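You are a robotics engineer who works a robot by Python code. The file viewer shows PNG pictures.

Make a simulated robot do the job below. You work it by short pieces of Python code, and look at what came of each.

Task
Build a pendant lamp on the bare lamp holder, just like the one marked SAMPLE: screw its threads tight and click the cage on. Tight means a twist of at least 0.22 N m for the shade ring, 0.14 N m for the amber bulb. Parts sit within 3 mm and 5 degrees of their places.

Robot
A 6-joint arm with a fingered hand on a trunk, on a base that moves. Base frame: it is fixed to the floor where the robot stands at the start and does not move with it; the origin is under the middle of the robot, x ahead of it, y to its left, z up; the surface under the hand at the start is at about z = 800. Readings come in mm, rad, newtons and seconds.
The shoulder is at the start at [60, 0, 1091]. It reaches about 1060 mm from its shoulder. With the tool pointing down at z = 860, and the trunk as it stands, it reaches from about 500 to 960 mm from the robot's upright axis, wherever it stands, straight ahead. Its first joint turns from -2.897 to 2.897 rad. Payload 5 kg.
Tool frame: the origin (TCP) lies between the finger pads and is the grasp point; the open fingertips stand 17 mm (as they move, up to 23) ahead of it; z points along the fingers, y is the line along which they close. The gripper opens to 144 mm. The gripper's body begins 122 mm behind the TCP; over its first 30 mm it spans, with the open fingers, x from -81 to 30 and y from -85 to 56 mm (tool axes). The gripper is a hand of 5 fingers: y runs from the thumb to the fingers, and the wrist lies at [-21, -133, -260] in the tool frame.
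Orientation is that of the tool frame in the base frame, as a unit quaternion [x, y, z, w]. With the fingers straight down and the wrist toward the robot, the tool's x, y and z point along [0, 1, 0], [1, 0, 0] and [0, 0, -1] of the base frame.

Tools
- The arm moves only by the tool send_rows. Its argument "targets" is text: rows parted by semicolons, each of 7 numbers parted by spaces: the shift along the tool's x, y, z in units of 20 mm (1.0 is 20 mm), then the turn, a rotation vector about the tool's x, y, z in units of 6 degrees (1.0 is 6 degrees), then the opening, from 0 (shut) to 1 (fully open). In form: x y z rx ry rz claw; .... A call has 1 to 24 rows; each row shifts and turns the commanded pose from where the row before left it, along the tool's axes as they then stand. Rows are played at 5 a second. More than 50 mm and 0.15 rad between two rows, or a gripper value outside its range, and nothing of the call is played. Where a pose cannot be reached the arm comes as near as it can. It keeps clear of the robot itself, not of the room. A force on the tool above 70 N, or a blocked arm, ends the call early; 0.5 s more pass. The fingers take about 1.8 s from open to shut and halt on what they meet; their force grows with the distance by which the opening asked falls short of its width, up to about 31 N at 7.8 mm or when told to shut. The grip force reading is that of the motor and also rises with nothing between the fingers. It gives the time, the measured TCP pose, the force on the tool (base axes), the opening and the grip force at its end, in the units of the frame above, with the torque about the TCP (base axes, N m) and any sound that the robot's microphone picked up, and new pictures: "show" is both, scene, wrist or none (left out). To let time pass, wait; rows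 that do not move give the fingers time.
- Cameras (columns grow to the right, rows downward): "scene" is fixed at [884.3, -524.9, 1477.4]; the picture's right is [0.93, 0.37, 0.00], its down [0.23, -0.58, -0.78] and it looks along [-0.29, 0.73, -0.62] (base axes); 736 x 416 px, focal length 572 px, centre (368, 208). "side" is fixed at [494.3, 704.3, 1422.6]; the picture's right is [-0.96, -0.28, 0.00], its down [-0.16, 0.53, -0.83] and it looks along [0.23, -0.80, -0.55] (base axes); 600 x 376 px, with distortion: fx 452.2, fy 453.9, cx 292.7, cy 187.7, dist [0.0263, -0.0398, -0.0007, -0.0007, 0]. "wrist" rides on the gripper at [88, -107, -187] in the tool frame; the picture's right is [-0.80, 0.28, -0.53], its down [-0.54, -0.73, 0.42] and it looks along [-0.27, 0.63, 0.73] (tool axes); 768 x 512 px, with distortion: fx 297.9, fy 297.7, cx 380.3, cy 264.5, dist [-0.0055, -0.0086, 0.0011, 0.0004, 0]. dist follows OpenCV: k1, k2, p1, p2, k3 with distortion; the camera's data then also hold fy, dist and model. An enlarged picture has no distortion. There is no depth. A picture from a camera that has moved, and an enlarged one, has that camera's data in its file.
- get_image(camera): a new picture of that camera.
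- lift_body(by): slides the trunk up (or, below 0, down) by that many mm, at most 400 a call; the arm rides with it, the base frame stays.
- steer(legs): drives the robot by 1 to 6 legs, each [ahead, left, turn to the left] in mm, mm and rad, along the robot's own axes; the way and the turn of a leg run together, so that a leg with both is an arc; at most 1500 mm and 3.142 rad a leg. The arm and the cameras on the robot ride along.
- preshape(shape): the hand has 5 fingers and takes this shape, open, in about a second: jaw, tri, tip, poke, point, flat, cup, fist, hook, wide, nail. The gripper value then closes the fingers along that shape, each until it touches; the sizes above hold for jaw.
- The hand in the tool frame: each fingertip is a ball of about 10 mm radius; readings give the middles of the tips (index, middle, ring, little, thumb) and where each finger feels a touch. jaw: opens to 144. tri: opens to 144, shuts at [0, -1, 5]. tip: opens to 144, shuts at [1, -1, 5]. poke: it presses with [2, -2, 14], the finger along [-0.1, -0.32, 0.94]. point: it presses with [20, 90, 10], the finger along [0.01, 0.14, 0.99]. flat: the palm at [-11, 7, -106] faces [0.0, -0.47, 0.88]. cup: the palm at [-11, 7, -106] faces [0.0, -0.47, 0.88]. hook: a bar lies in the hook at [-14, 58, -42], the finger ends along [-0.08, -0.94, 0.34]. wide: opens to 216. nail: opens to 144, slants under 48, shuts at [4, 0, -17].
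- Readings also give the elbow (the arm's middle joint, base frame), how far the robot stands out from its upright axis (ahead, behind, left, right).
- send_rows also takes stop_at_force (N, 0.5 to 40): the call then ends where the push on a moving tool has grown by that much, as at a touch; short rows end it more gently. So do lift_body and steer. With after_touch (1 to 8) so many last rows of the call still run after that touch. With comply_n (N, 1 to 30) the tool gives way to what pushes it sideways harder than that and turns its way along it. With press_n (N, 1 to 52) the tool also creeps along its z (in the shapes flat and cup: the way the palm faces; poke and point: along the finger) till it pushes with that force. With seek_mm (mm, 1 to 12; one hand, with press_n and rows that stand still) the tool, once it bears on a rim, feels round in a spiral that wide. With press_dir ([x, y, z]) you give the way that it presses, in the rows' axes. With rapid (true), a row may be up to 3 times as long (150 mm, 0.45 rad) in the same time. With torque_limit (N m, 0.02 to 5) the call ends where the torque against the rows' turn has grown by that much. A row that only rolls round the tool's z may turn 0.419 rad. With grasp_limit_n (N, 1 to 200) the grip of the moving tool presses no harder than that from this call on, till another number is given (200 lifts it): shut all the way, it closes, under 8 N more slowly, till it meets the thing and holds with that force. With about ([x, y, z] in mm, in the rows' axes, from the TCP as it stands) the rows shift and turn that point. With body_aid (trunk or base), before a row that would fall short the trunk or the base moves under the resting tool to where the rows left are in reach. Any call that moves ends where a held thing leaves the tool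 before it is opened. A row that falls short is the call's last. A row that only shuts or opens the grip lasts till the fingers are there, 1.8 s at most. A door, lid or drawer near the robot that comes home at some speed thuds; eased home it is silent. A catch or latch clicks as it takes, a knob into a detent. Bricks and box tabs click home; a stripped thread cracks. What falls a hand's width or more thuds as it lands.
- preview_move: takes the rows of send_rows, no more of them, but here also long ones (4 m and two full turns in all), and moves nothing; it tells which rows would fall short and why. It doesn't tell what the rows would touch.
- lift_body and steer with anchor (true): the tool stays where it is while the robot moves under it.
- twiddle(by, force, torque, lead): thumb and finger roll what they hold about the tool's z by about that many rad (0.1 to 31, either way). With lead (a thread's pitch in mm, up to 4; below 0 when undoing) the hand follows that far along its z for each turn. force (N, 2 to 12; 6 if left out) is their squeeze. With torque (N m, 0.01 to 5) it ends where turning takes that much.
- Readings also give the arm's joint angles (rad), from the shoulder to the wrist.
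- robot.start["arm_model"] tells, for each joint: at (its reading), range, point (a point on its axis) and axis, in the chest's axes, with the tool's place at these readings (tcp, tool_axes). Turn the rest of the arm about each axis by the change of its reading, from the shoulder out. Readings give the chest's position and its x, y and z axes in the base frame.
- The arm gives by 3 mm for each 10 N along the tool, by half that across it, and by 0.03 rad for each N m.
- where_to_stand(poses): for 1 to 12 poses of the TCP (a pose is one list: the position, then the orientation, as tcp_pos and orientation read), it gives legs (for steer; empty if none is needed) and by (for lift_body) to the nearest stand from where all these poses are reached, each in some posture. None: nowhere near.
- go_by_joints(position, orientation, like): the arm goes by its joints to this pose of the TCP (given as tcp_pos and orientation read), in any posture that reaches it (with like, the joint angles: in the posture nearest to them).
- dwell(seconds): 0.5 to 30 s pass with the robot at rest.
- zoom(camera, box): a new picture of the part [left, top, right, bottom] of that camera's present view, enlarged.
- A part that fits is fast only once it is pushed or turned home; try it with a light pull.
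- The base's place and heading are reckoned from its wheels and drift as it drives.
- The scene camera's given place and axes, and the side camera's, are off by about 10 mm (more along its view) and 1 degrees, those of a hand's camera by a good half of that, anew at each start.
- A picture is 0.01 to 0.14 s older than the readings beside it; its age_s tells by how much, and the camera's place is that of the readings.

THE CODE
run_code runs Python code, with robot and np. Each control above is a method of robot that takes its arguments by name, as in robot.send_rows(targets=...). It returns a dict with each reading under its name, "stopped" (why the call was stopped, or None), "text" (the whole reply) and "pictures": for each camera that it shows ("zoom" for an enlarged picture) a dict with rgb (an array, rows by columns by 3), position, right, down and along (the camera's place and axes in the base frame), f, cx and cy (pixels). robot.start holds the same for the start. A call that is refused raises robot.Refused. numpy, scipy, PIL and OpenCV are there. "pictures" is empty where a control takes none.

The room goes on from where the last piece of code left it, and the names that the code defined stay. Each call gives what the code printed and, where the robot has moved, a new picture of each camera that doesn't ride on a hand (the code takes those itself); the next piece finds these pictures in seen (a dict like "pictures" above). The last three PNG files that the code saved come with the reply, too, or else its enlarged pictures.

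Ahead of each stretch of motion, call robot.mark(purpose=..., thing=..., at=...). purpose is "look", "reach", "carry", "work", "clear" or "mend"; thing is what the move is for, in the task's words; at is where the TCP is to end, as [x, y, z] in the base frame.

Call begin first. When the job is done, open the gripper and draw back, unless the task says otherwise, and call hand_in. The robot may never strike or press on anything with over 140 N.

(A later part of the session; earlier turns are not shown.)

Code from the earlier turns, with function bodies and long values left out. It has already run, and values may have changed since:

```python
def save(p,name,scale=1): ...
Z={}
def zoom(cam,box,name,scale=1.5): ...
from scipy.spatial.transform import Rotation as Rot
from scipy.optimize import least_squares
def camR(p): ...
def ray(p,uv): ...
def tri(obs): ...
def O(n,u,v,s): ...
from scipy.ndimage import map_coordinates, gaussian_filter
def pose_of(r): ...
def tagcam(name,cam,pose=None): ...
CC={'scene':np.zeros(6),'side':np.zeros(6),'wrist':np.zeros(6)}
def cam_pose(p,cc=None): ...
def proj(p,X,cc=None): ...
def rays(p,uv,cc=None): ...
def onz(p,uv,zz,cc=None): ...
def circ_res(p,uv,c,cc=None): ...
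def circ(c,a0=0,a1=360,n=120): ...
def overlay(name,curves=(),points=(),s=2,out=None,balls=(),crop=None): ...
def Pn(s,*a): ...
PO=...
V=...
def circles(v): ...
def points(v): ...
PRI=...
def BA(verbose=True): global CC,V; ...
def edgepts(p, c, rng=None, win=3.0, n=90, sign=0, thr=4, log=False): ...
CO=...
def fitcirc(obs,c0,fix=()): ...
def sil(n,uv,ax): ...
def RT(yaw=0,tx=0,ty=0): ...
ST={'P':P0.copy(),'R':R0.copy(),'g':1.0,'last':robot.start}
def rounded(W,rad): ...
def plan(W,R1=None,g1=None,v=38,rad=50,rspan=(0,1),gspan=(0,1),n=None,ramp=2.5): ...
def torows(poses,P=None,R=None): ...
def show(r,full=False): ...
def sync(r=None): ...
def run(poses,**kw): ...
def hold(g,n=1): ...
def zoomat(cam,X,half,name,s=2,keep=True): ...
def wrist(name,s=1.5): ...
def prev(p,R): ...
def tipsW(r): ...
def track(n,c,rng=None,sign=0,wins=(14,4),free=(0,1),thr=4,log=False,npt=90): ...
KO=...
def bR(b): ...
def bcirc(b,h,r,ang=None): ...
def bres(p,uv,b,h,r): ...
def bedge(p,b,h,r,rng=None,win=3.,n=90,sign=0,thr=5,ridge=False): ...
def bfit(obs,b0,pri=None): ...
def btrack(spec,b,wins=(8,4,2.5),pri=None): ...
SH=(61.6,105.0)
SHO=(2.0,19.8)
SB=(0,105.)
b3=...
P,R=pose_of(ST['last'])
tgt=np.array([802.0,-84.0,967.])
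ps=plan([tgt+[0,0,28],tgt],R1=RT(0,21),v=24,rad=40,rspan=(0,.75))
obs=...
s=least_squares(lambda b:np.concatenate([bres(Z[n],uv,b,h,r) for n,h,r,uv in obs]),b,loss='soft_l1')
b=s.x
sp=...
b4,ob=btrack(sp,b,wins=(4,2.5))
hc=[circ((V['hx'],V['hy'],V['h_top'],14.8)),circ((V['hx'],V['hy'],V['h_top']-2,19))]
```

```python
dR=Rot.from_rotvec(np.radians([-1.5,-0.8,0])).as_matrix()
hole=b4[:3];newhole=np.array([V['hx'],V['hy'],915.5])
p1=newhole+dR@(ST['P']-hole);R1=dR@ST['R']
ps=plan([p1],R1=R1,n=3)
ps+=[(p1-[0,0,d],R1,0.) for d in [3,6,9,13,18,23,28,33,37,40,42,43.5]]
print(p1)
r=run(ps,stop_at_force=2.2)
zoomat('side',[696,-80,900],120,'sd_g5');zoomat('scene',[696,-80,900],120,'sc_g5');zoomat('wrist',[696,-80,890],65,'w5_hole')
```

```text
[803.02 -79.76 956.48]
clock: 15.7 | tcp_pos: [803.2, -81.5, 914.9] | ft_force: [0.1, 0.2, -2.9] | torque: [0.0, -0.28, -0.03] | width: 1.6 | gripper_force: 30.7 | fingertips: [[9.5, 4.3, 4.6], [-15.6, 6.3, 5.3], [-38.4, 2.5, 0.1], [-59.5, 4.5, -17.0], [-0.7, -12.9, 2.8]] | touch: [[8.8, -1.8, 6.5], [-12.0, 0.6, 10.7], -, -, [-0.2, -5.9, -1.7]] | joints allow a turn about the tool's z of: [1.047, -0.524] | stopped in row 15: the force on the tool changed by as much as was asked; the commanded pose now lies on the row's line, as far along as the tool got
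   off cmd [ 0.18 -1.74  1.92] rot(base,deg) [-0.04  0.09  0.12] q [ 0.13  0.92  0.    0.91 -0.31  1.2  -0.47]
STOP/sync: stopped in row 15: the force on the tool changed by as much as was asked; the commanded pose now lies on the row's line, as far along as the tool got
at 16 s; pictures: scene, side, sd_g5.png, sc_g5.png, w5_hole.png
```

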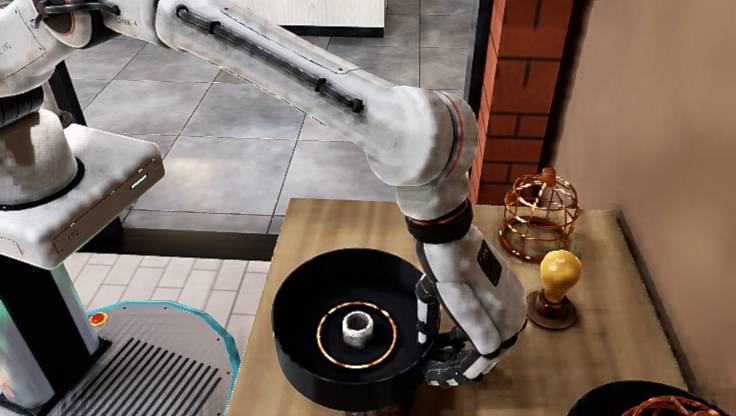

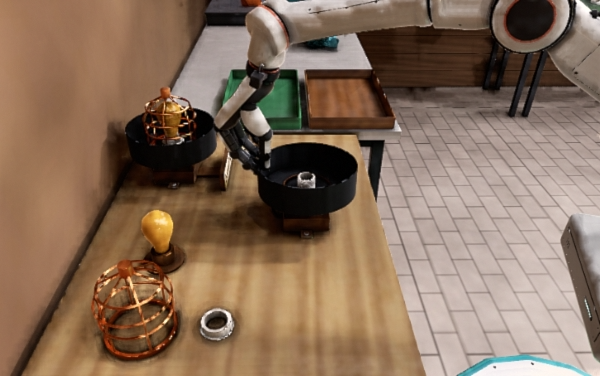

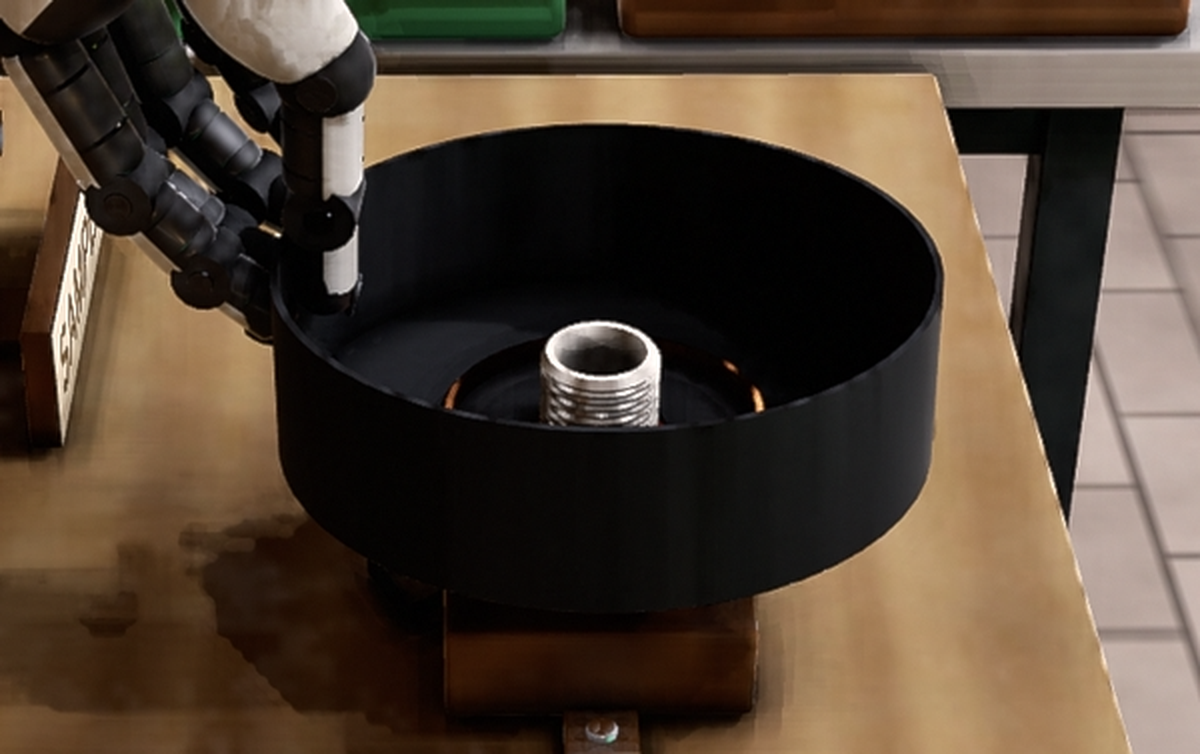

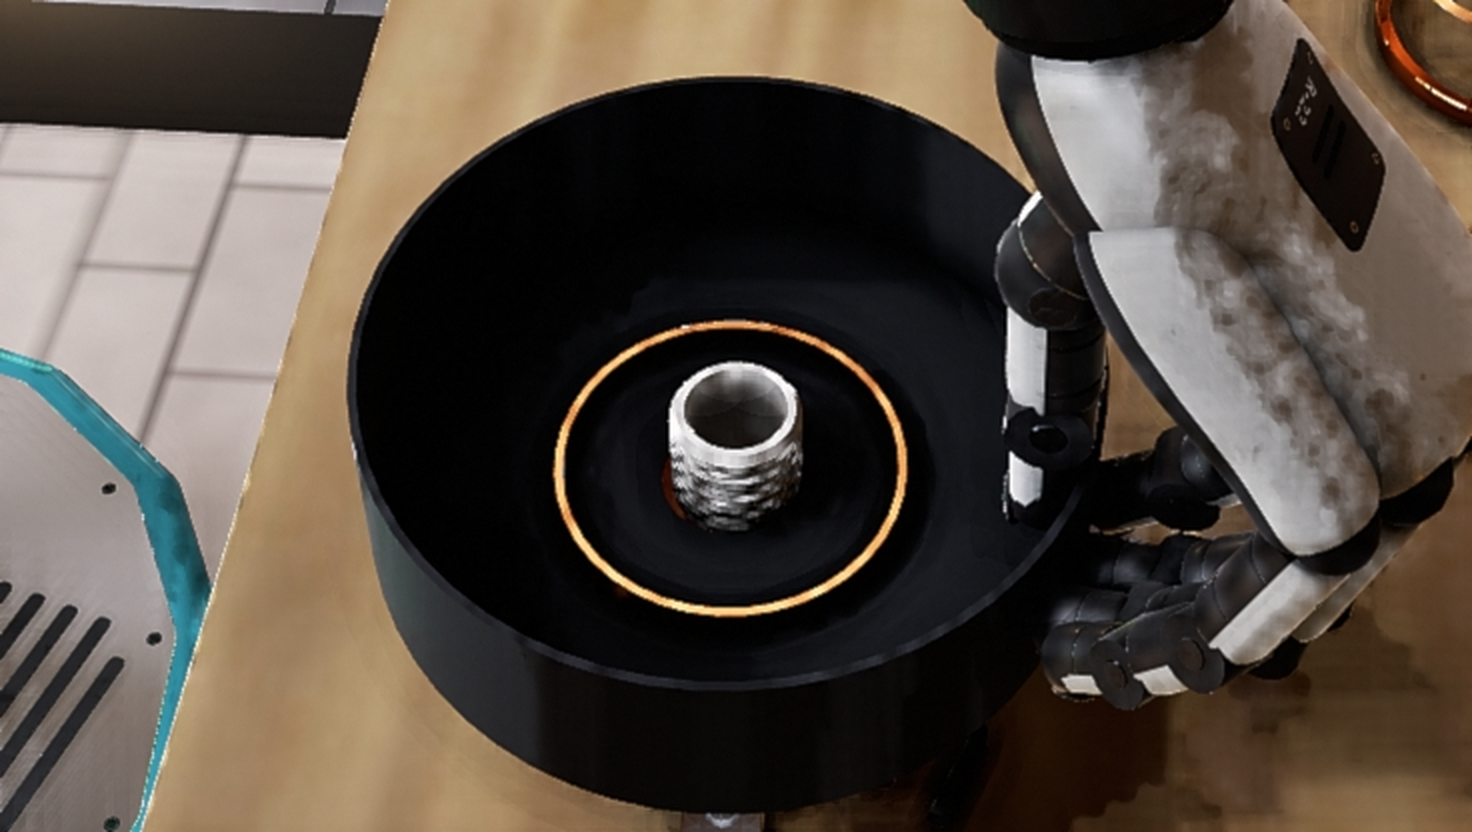

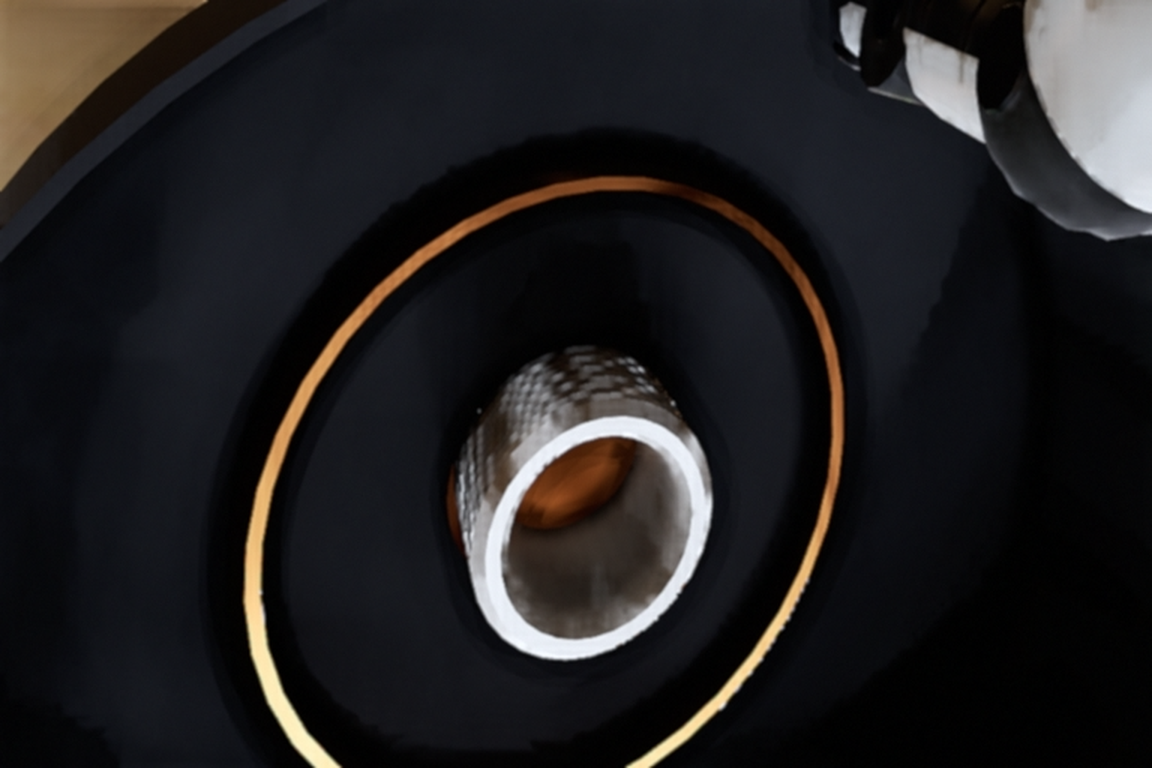

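```python
def shadefit(sdn,scn,b=None,wins=(6,3,2.5)):
    b=np.array([V['hx'],V['hy'],875.5,0,0.]) if b is None else b
    sp=[(sdn,*SH,[(180,60)],1),(sdn,*SB,[(0,70)],1),(scn,*SH,[(180,70)],1),(scn,*SB,[(0,60)],1),(scn,9.7,50.0,None,'r')]
    return btrack(sp,b,wins=wins)[0]
b5=shadefit('sd_g5','sc_g5')
overlay('sc_g5',[bcirc(b5,*c) for c in(SH,SHO,SB,(9.7,50))]+hc)
print(V['h_zsh'])
```

```text
body [694.49 -80.96 877.74] tilt deg [3.79 1.82] med res 0.13 [('sd_g5', 27, -0.11), ('sd_g5', 20, -0.3), ('sc_g5', 35, 0.07), ('sc_g5', 22, -0.38), ('sc_g5', 90, -0.02)]
875.0980797358479
at 16 s; pictures: ov_sc_g5.png
```

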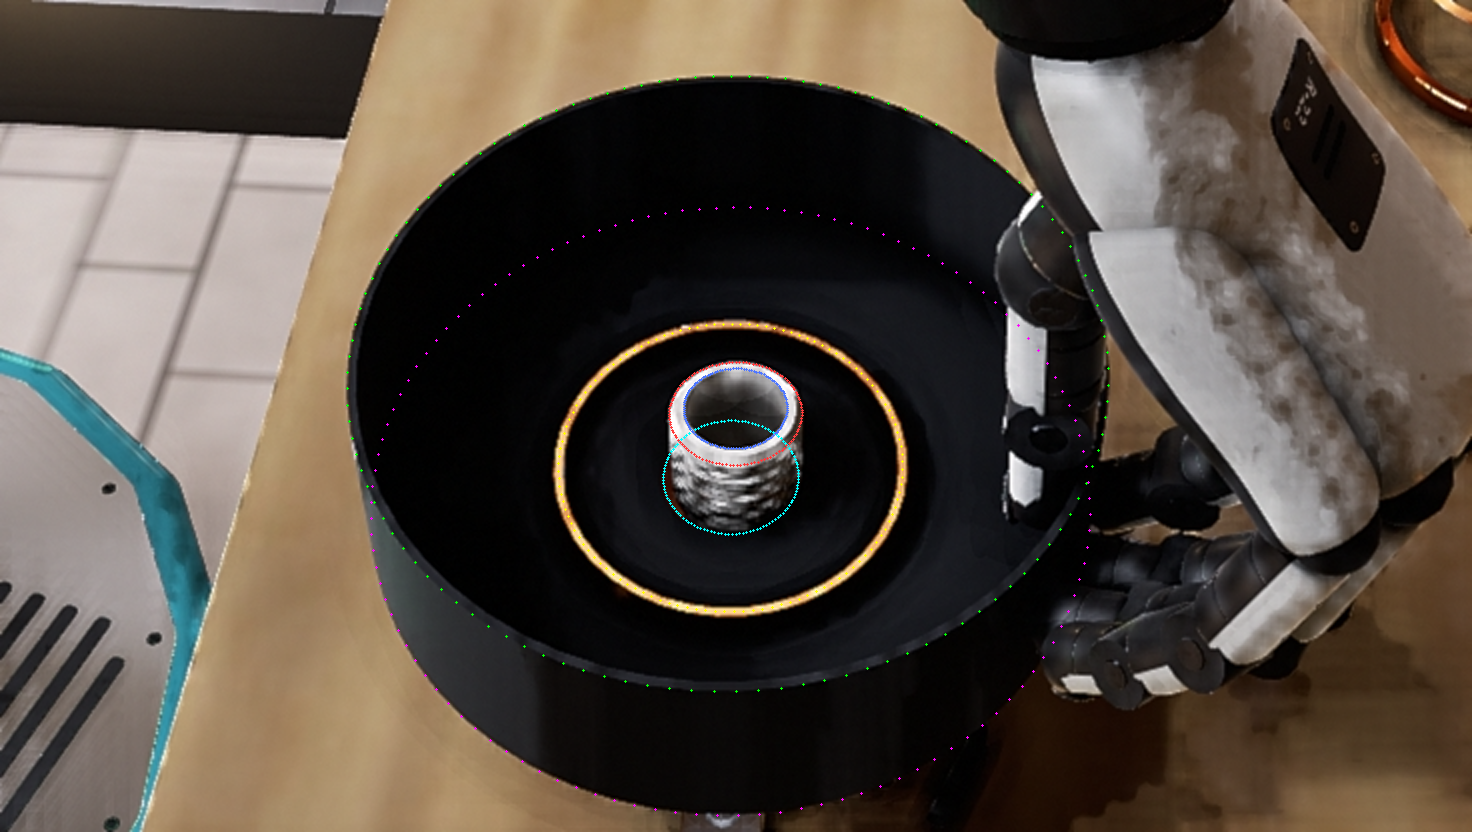

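```python
robot.mark(purpose='clear',thing='shade',at=[790,20,1010])
p=ST['P'].copy();R=ST['R'].copy()
ps=[(p-[0,0,0.8],R,0.03),(p-[0,0,1.2],R,0.12),(p-[0,0,1.2],R,0.22),(p-[0,0,1.2],R,0.28)]
r=run(ps)
zoomat('side',[696,-80,900],120,'sd_g6');zoomat('scene',[696,-80,900],120,'sc_g6')
b6=shadefit('sd_g6','sc_g6')
```

```text
clock: 18.0 | tcp_pos: [801.6, -79.7, 913.1] | ft_force: [-0.1, 0.1, 0.0] | mean force: [-0.22, -0.11, -0.26] | torque: [0.0, 0.04, 0.03] | width: 40.0 | gripper_force: 0.1 | fingertips: [[9.6, 30.4, 5.1], [-15.9, 30.3, 5.9], [-39.8, 30.6, -0.7], [-60.2, 34.2, -17.0], [-0.8, -31.3, 3.8]] | joints allow a turn about the tool's z of: [1.047, -0.524]
   off cmd [-1.6  1.8 -0.6] rot(base,deg) [ 0.    0.16 -0.  ] q [ 0.13  0.92  0.    0.91 -0.31  1.2  -0.47]
body [694.96 -80.67 875.83] tilt deg [ 0.15 -0.02] med res 0.17 [('sd_g6', 26, -0.16), ('sd_g6', 27, -0.25), ('sc_g6', 34, 0.04), ('sc_g6', 25, -0.45), ('sc_g6', 90, 0.05)]
at 18 s; pictures: scene, side, sd_g6.png, sc_g6.png
```

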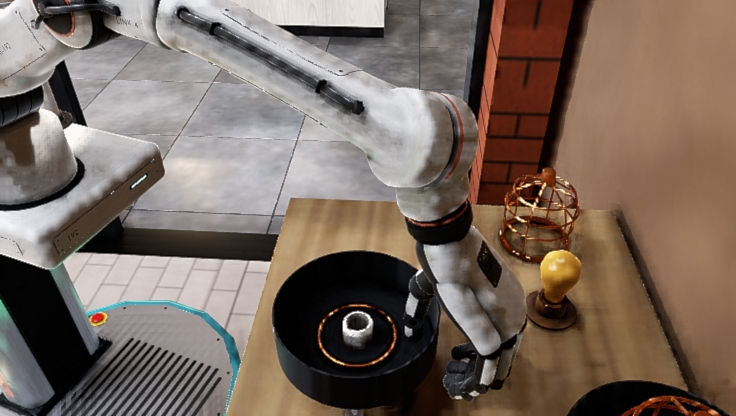

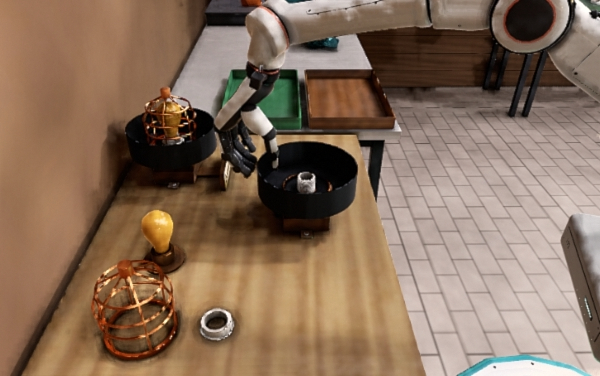

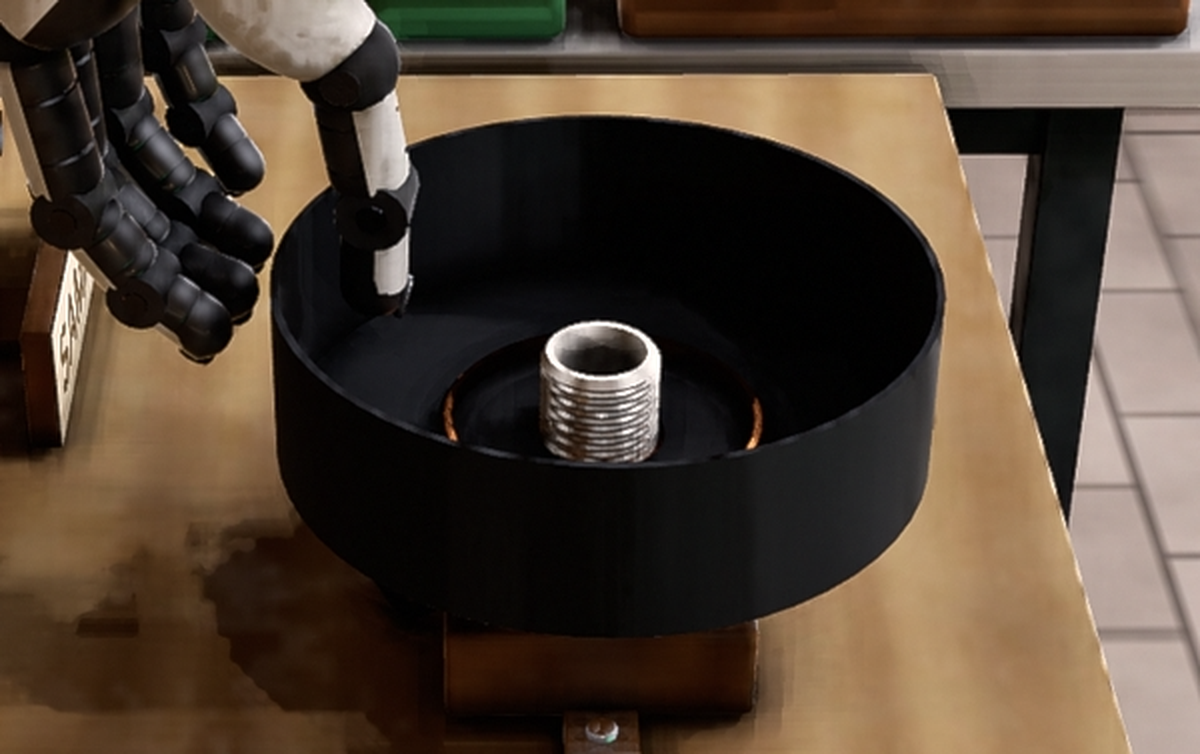

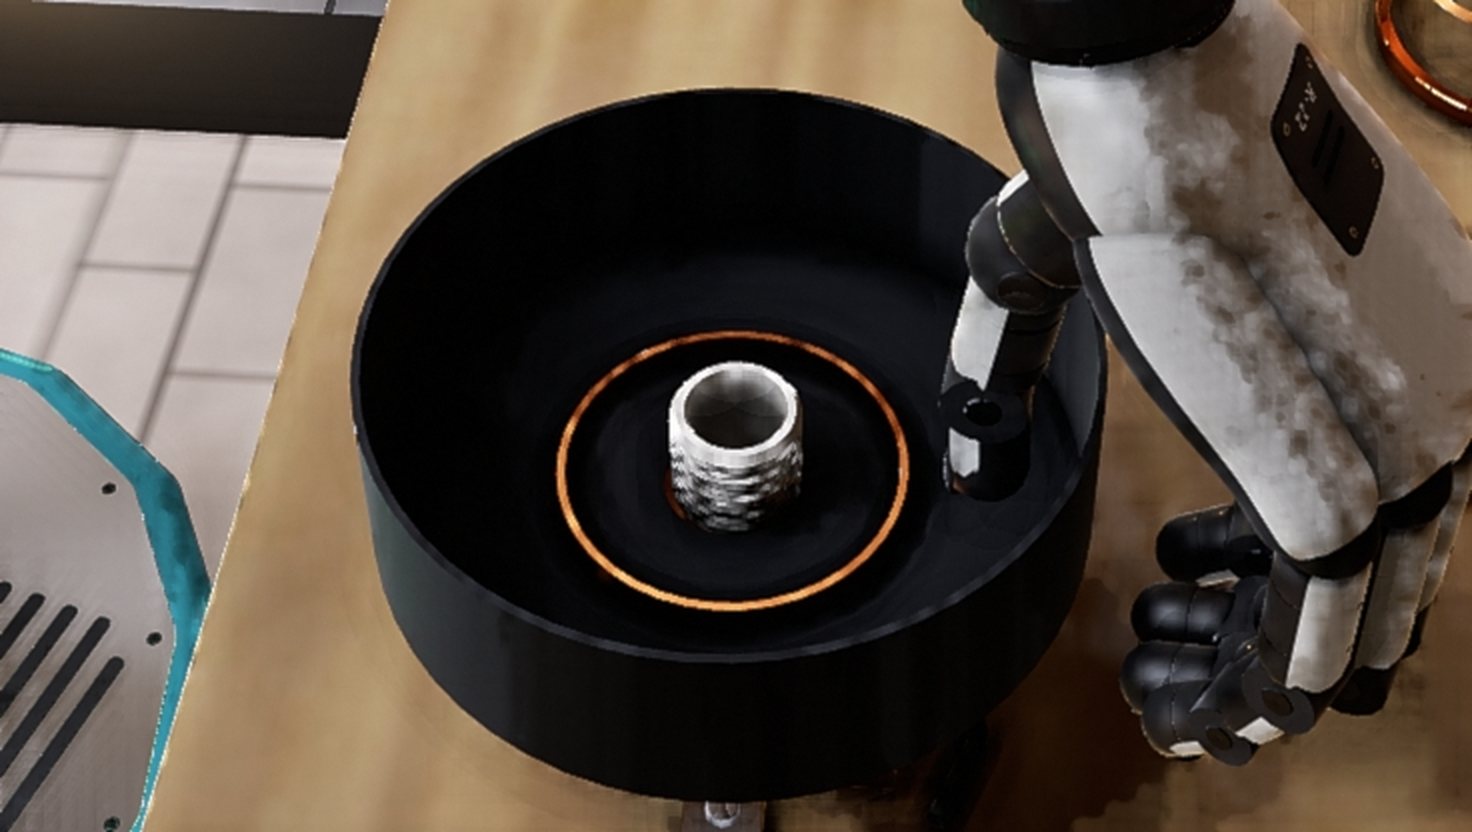

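```python
RING=np.array([V['rx'],V['ry']])
robot.mark(purpose='reach',thing='shade ring',at=[762,253,817])
p=ST['P'].copy()
ps=plan([p+[0,0,95],[772,170,1010],[RING[0],RING[1]-12,975]],R1=RT(-35,0),g1=0.55,v=36,rad=[45,60],rspan=(0.14,1),gspan=(.25,1));print(len(ps))
print(robot.preview_move(targets=torows(ps))['text'])
r=run(ps)
r=robot.preshape(shape='tip');ST['g']=1.0;show(r)
wrist('w7');zoomat('side',ST['P']+[0,0,40],120,'sd_g7');zoomat('scene',ST['P']+[0,0,40],120,'sc_g7')
```

```text
14
every row is in reach
fingertips at the last pose, as now bent (base frame): [[791.0, 233.0, 971.0], [777.0, 213.0, 970.0], [765.0, 194.0, 976.0], [755.0, 175.0, 993.0], [736.0, 261.0, 972.0]]
clock: 21.7 | tcp_pos: [762.4, 241.9, 974.5] | ft_force: [0.5, 0.0, 0.6] | torque: [0.03, -0.01, 0.03] | width: 77.8 | gripper_force: 0.0 | fingertips: [[9.1, 49.9, 4.8], [-15.3, 49.1, 6.5], [-39.0, 50.2, 0.2], [-60.3, 52.5, -17.0], [0.0, -50.9, 3.9]] | joints allow a turn about the tool's z of: [0.698, -0.873]
   off cmd [ 0.    0.76 -0.5 ] rot(base,deg) [ 0.05 -0.1   0.03] q [-0.48  0.68  0.    1.24 -1.01  1.18  1.09]
clock: 22.6 | tcp_pos: [762.3, 242.2, 974.7] | ft_force: [-0.2, 0.1, 0.0] | torque: [-0.02, -0.04, -0.04] | width: 130.6 | gripper_force: 0.2 | fingertips: [[-0.4, 81.4, 4.1], [-13.0, -5.9, -60.6], [-35.6, -10.3, -74.6], [-52.3, -11.9, -81.9], [0.0, -82.2, 3.6]]
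   off cmd [-0.1   1.06 -0.3 ] rot(base,deg) [-0.05 -0.15  0.03] q [-0.48  0.68  0.    1.24 -1.01  1.18  1.09]
at 24 s; pictures: scene, side, w7.png, sd_g7.png, sc_g7.png
```

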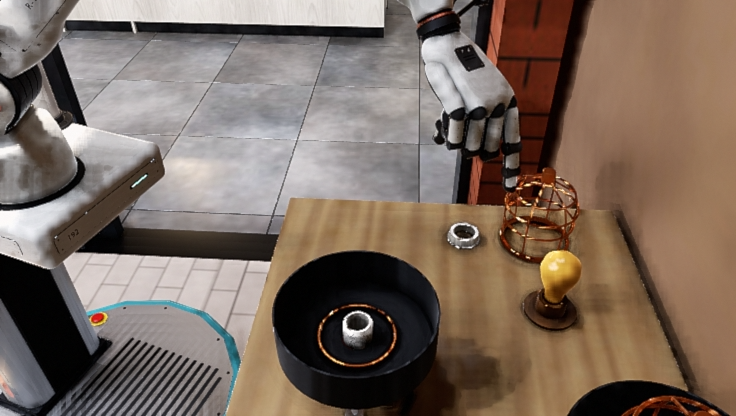

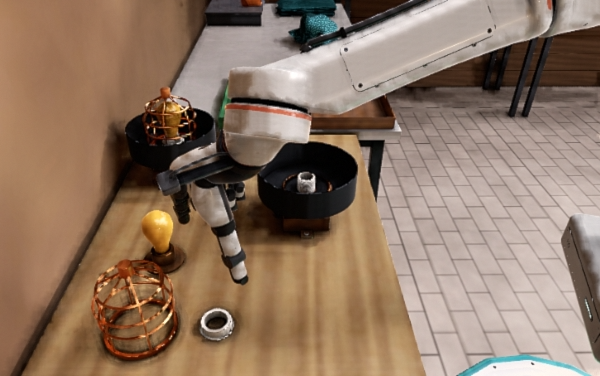

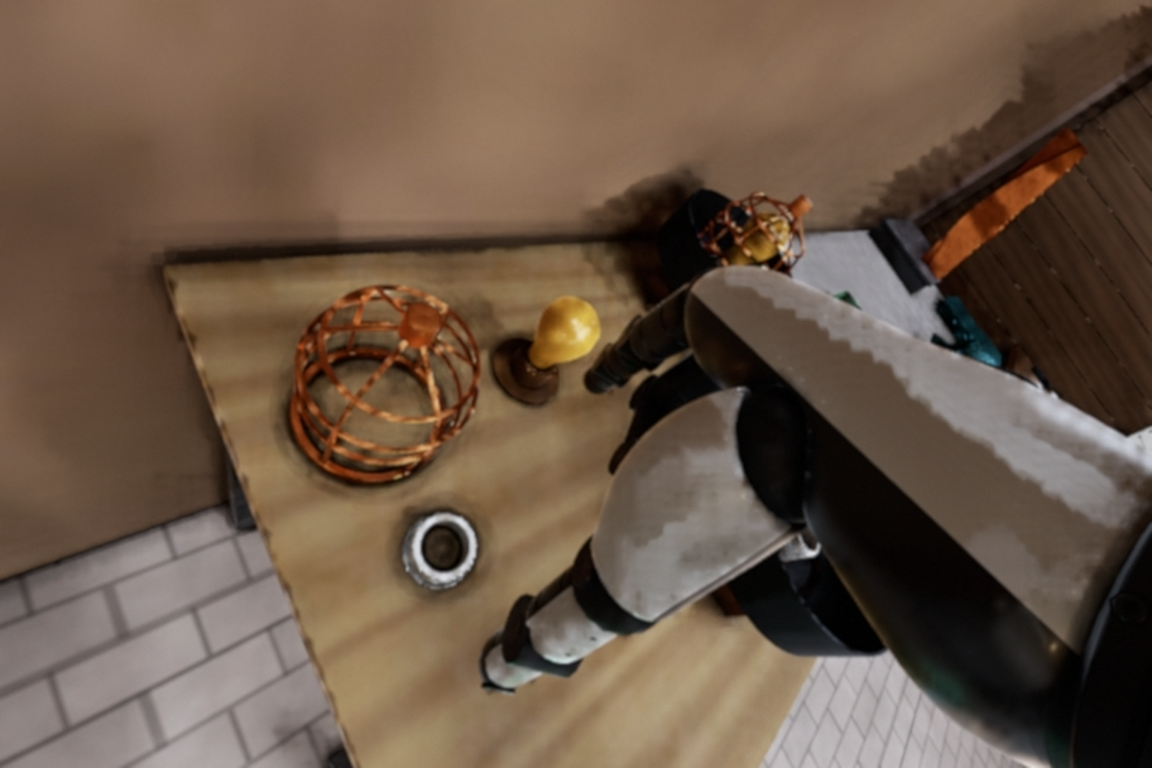

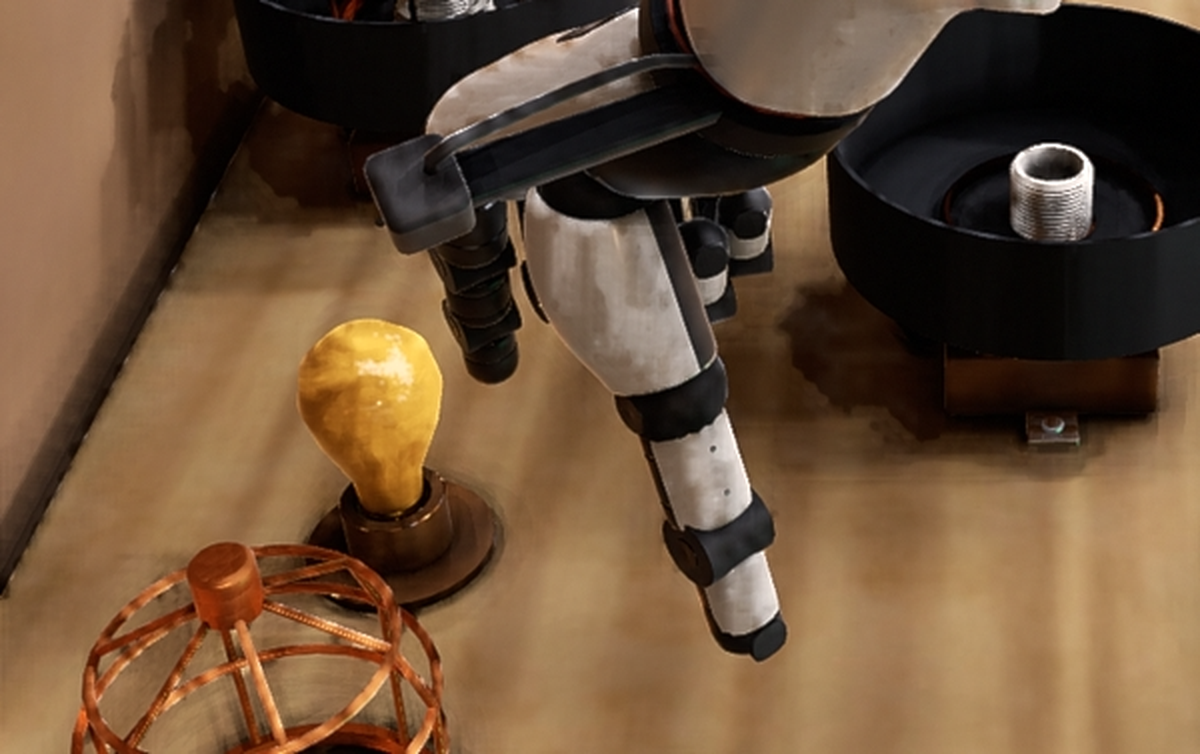

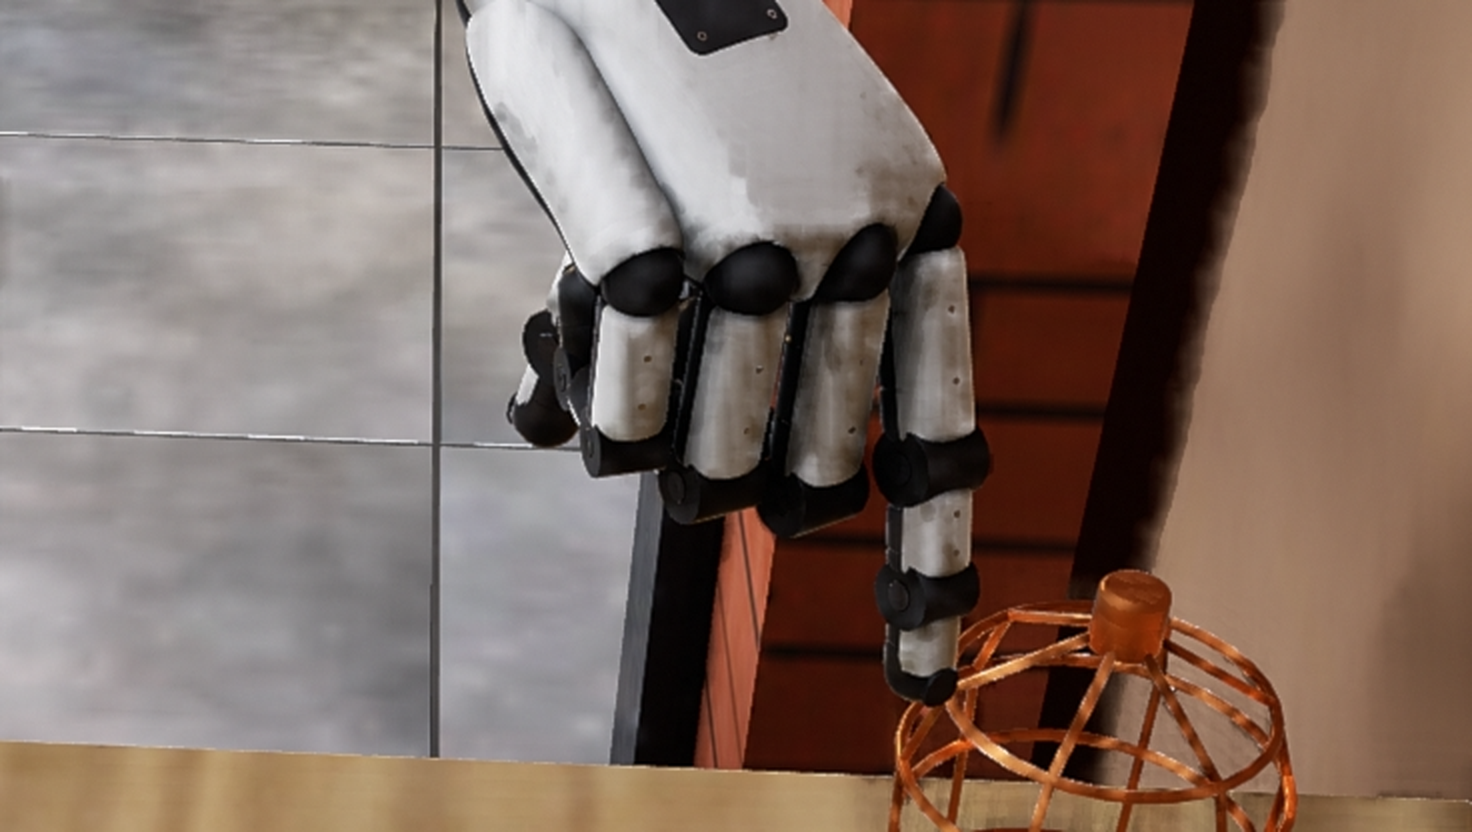

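```python
zoomat('wrist',[V['rx'],V['ry'],810],45,'w7_ring');zoomat('wrist',[V['cx'],V['cy'],880],100,'w7_cage');zoomat('wrist',[V['bx'],V['by'],860],70,'w7_bulb')
for n in Z:
    if Z[n]['cam']=='wrist': Z[n]['pid']='p'+(n.split('_')[0][1:] or '0')
def cam_pose(p,cc=None):
    cc=cc or CC;c=cc[p['cam']]; R=camR(p); o=np.array(p['position'],float)
    o,R=o+R@c[:3], R@Rot.from_rotvec(c[3:]).as_matrix()
    if p.get('pid') in cc:
        e=cc[p['pid']];D=Rot.from_rotvec(e[3:]).as_matrix();T=p['tool'][0];o=T+e[:3]+D@(o-T);R=D@R
    return o,R
def BA(verbose=True):
    global V,CC
    for n,*_ in CO+PO:
        k=Z[n].get('pid')
        if k and k not in CC: CC[k]=np.zeros(6);PRI[k]=np.array([.6,.6,.6,.002,.002,.002])
    keys=list(V);ck=list(CC);nc=6*len(ck)
    def unpack(x): return dict(zip(keys,x[nc:])),{k:x[6*i:6*i+6] for i,k in enumerate(ck)}
    def res(x,parts=False):
        v,cc=unpack(x);C=circles(v);Pp=points(v);out=[]
        for n,c,uv in CO: out.append((n+':'+c,circ_res(Z[n],uv,C[c],cc)/(0.8 if len(uv)>10 else 2.5)*min(1,np.sqrt(8/len(uv)))))
        for n,c,uv,sg in PO: out.append((n+':'+c,((proj(Z[n],Pp[c],cc)-uv)/sg).ravel()))
        for n,X,uv,sg in KO: out.append((n+':known',((proj(Z[n],X,cc)-uv)/sg).ravel()))
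        for c in cc: out.append(('pri'+c,cc[c]/PRI[c]))
        out.append(('zt',np.array([(v['zt']-800)/8])))
        return out if parts else np.concatenate([o for _,o in out])
    x0=np.r_[np.concatenate([CC[k] for k in ck]),[V[k] for k in keys]]
    s=least_squares(res,x0,loss='soft_l1',f_scale=2,x_scale='jac',max_nfev=25)
    V,CC=unpack(s.x);sd=np.sqrt(np.diag(np.linalg.pinv(s.jac.T@s.jac)))
    if verbose:
        for n,o in res(s.x,True):
            if np.sqrt(np.mean(o**2))>1.0: print(n,o[:8])
    for c in CC: print(c,np.r_[CC[c][:3],np.degrees(CC[c][3:])])
    print(', '.join(f'{k}={V[k]:.1f}±{e:.1f}' for k,e in zip(keys,sd[nc:])))
C=circles(V)
for n in['w3_ring','w7_ring']:
    uv,_=track(n,C['r_in'],sign=1,wins=(12,4),free=(0,1,3));CO.append((n,'r_in',uv))
uv,_=track('w3_holder',C['h_in'],sign=1,wins=(10,4),free=(0,1));CO.append(('w3_holder','h_in',uv))
uv,_=track('w5_hole',C['h_in'],sign=1,wins=(12,4),free=(0,1));CO.append(('w5_hole','h_in',uv))
V.update(hp_z=108.6,hp_r=50.)
_circles=circles
def circles(v):
    C=_circles(v);C['hoop']=(v['cx'],v['cy'],v['zt']+v['hp_z'],v['hp_r']);return C
for n,rd in[('sc_cage',4),('sd_cage',4),('w_cage',3),('w1_cage',5),('w3_cage',4),('w7_cage',4)]:
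    b=np.array([V['cx'],V['cy'],V['zt'],0,0])
    for w in(6,3):
        uv=bedge(Z[n],b,108.6,50,win=w,ridge=rd,thr=8);b,e=bfit([(n,108.6,50,uv)],b,pri=np.array([10,10,.01,.001,.001]))
    rs=bres(Z[n],uv,b,108.6,50);uv=uv[np.abs(rs)<1.2];print(n,b[:2],len(uv),e);CO.append((n,'hoop',uv))
PO=[(n,c,uv,sg*(3 if c=='knob' else 1)) for n,c,uv,sg in PO]
BA()
C=circles(V)
overlay('w7_ring',[circ(C[k]) for k in C],s=1.5);overlay('w7_cage',[circ(C[k]) for k in C],s=1.5)
```

```text
w3_ring [762.5  254.26 816.75  19.62] 89 0.63
w7_ring [761.61 253.71 816.75  19.68] 89 0.44
w3_holder [695.77 -79.47 909.55  14.79] 79 0.75
w5_hole [694.95 -79.59 909.55  14.79] 76 1.05
sc_cage [880.28 293.59] 56 0.6545581912325277
sd_cage [880.   293.56] 67 0.4511105954424284
w_cage [880.12 294.31] 49 0.42992410697453787
w1_cage [876.65 293.11] 46 0.5898099910741511
w3_cage [879.57 291.91] 44 0.4542565876373136
w7_cage [878.48 293.33] 65 0.46165463944248697
sc_bulb:b_base [-0.91  0.74  2.3  -2.1   0.39  0.69]
w_hand:known [ 0.24 -1.57]
sc_g1:known [-1.46 -0.76]
w1:known [-0.71  1.38]
w1:known [-1.23  1.35]
prip0 [ 1.14  0.06  0.09 -0.43  2.46 -1.39]
scene [ 4.31  3.46 -2.69  0.59 -0.23  0.17]
side [-4.73 -6.74 -0.45 -0.51  0.16 -0.28]
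wrist [ 3.81 -1.83 -6.89 -0.6   0.22  0.63]
p0 [ 0.69  0.03  0.05 -0.05  0.28 -0.16]
p1 [-0.5   0.55  0.35  0.09  0.04 -0.08]
p3 [-0.6  -0.71  0.17  0.02 -0.07  0.02]
p7 [-0.2   0.1  -0.59 -0.12 -0.1   0.18]
p5 [ 0.83  0.06 -0.13 -0.01  0.01 -0.  ]
zt=801.4±0.7, hx=695.9±0.6, hy=-79.8±0.6, h_top=910.0±0.6, h_rin=14.8±0.1, h_zsh=875.5±0.6, h_rsh=26.9±0.1, sx=610.8±0.4, sy=153.3±0.6, s_h=61.9±0.4, s_r=104.8±0.2, s_rh=19.8±0.1, rx=761.8±0.6, ry=253.7±0.6, r_h=15.9±0.3, r_rin=19.6±0.0, r_rfl=28.7±0.4, bx=928.0±0.8, by=135.7±0.9, b_r=40.2±0.4, cx=879.3±0.7, cy=294.0±0.7, c_r=59.2±0.5, c_h=147.9±1.1, scx=676.8±0.7, scy=-19.5±0.9, scz=808.5±1.2, hp_z=108.1±0.4, hp_r=50.0±0.1
at 28 s; pictures: w7_bulb.png, ov_w7_ring.png, ov_w7_cage.png
```

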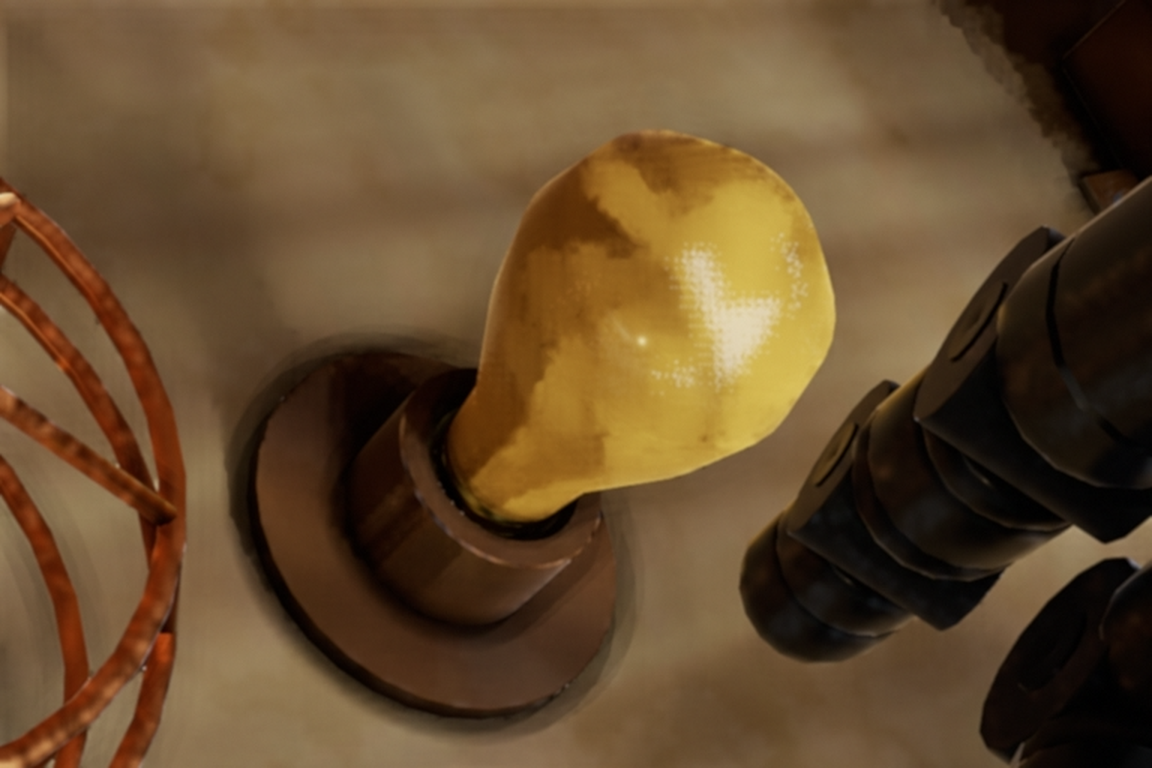

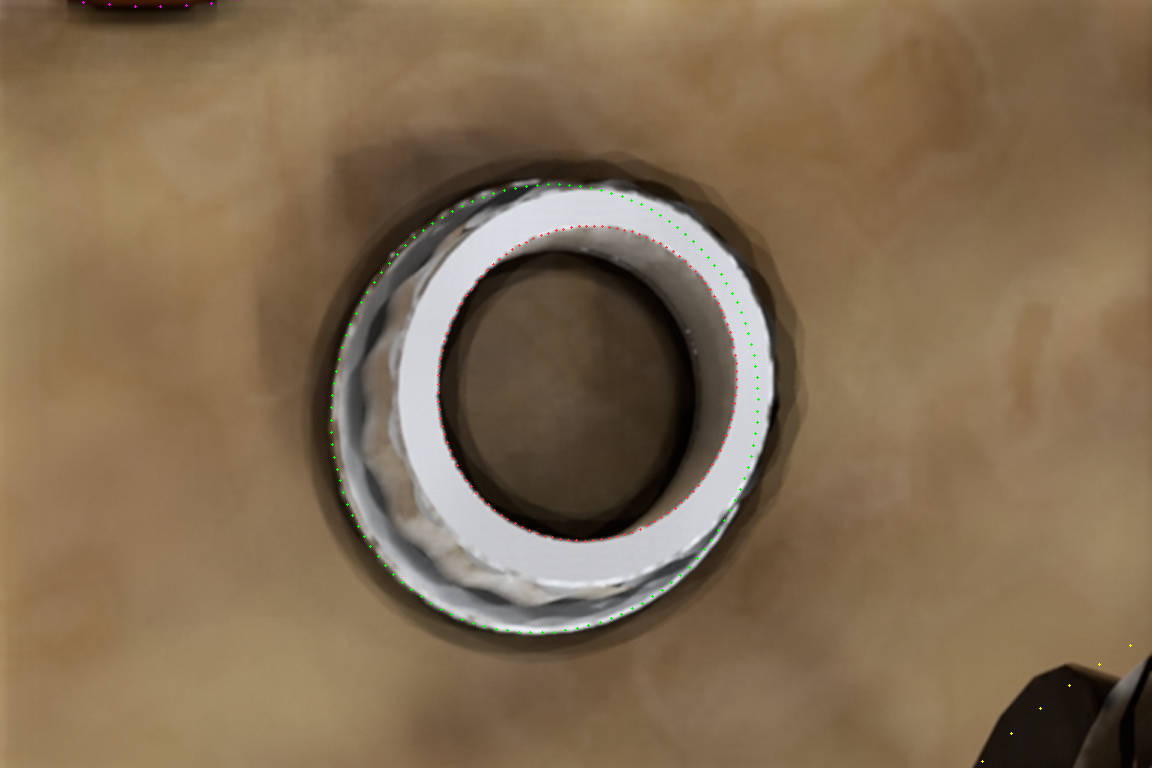

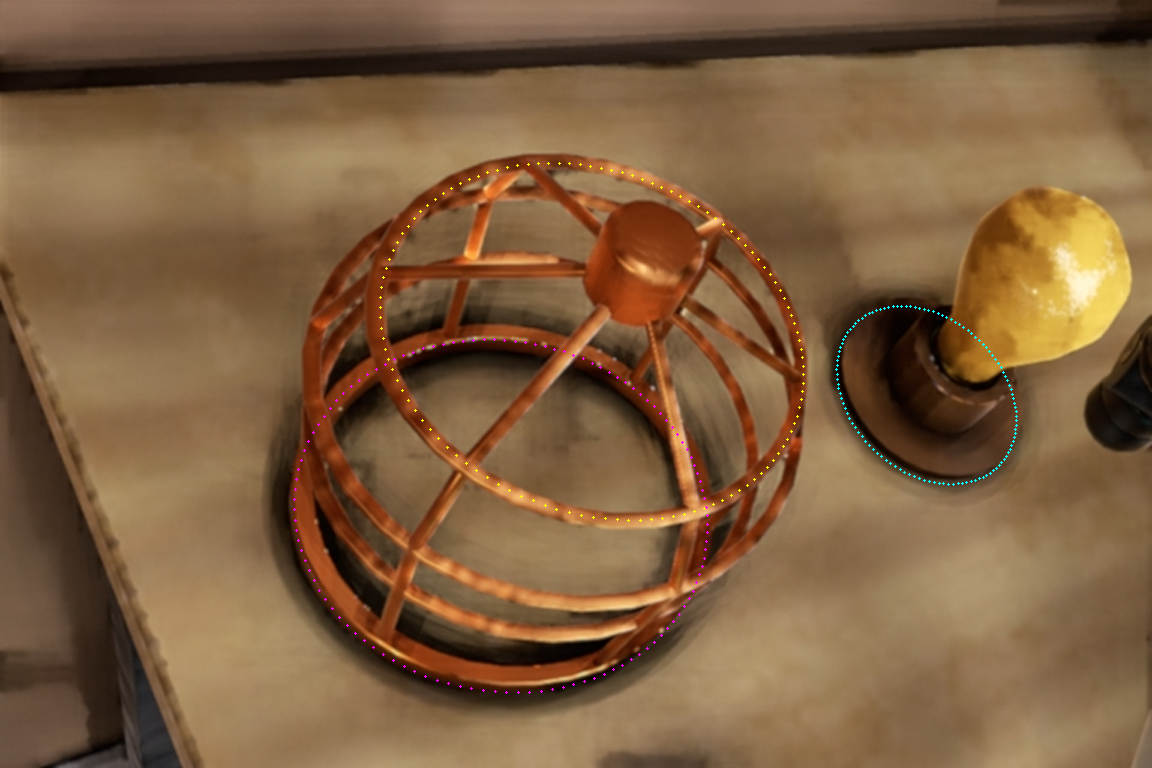

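```python
G2=np.array([V['rx'],V['ry']-0.8,816.8])
robot.mark(purpose='reach',thing='shade ring',at=G2.round().tolist())
ps=plan([G2+[0,0,70],G2],g1=0.5,v=26,rad=40,gspan=(0,.55),ramp=3);print(len(ps))
r=run(ps)
zoomat('wrist',G2,60,'w8_ring');Z['w8_ring']['pid']='p8';zoomat('side',G2+[0,0,20],70,'sd_g8');zoomat('scene',G2+[0,0,20],70,'sc_g8')
uv,c=track('w8_ring',circles(V)['r_in'],sign=1,wins=(12,4),free=(0,1))
P,R=pose_of(ST['last']);print('ring top in tool',R.T@(c[:3]-P))
```

```text
9
clock: 30.5 | tcp_pos: [761.7, 254.8, 816.4] | ft_force: [-0.1, -0.5, -0.4] | torque: [0.0, 0.02, 0.02] | width: 70.3 | gripper_force: 0.1 | fingertips: [[0.3, 45.5, 6.4], [-11.5, -5.5, -66.9], [-34.5, -9.9, -79.1], [-51.9, -11.5, -87.0], [0.1, -47.4, 4.1]] | joints allow a turn about the tool's z of: [0.698, -0.698]
   off cmd [-0.05  1.9  -0.4 ] rot(base,deg) [ 0.05 -0.1   0.03] q [-0.5   0.89  0.    1.3  -1.08  0.95  1.4 ]
w8_ring [761.52 252.87 817.34  19.63] 86 0.56
ring top in tool [-1.68  0.96 -0.94]
at 31 s; pictures: scene, side, w8_ring.png, sd_g8.png, sc_g8.png
```

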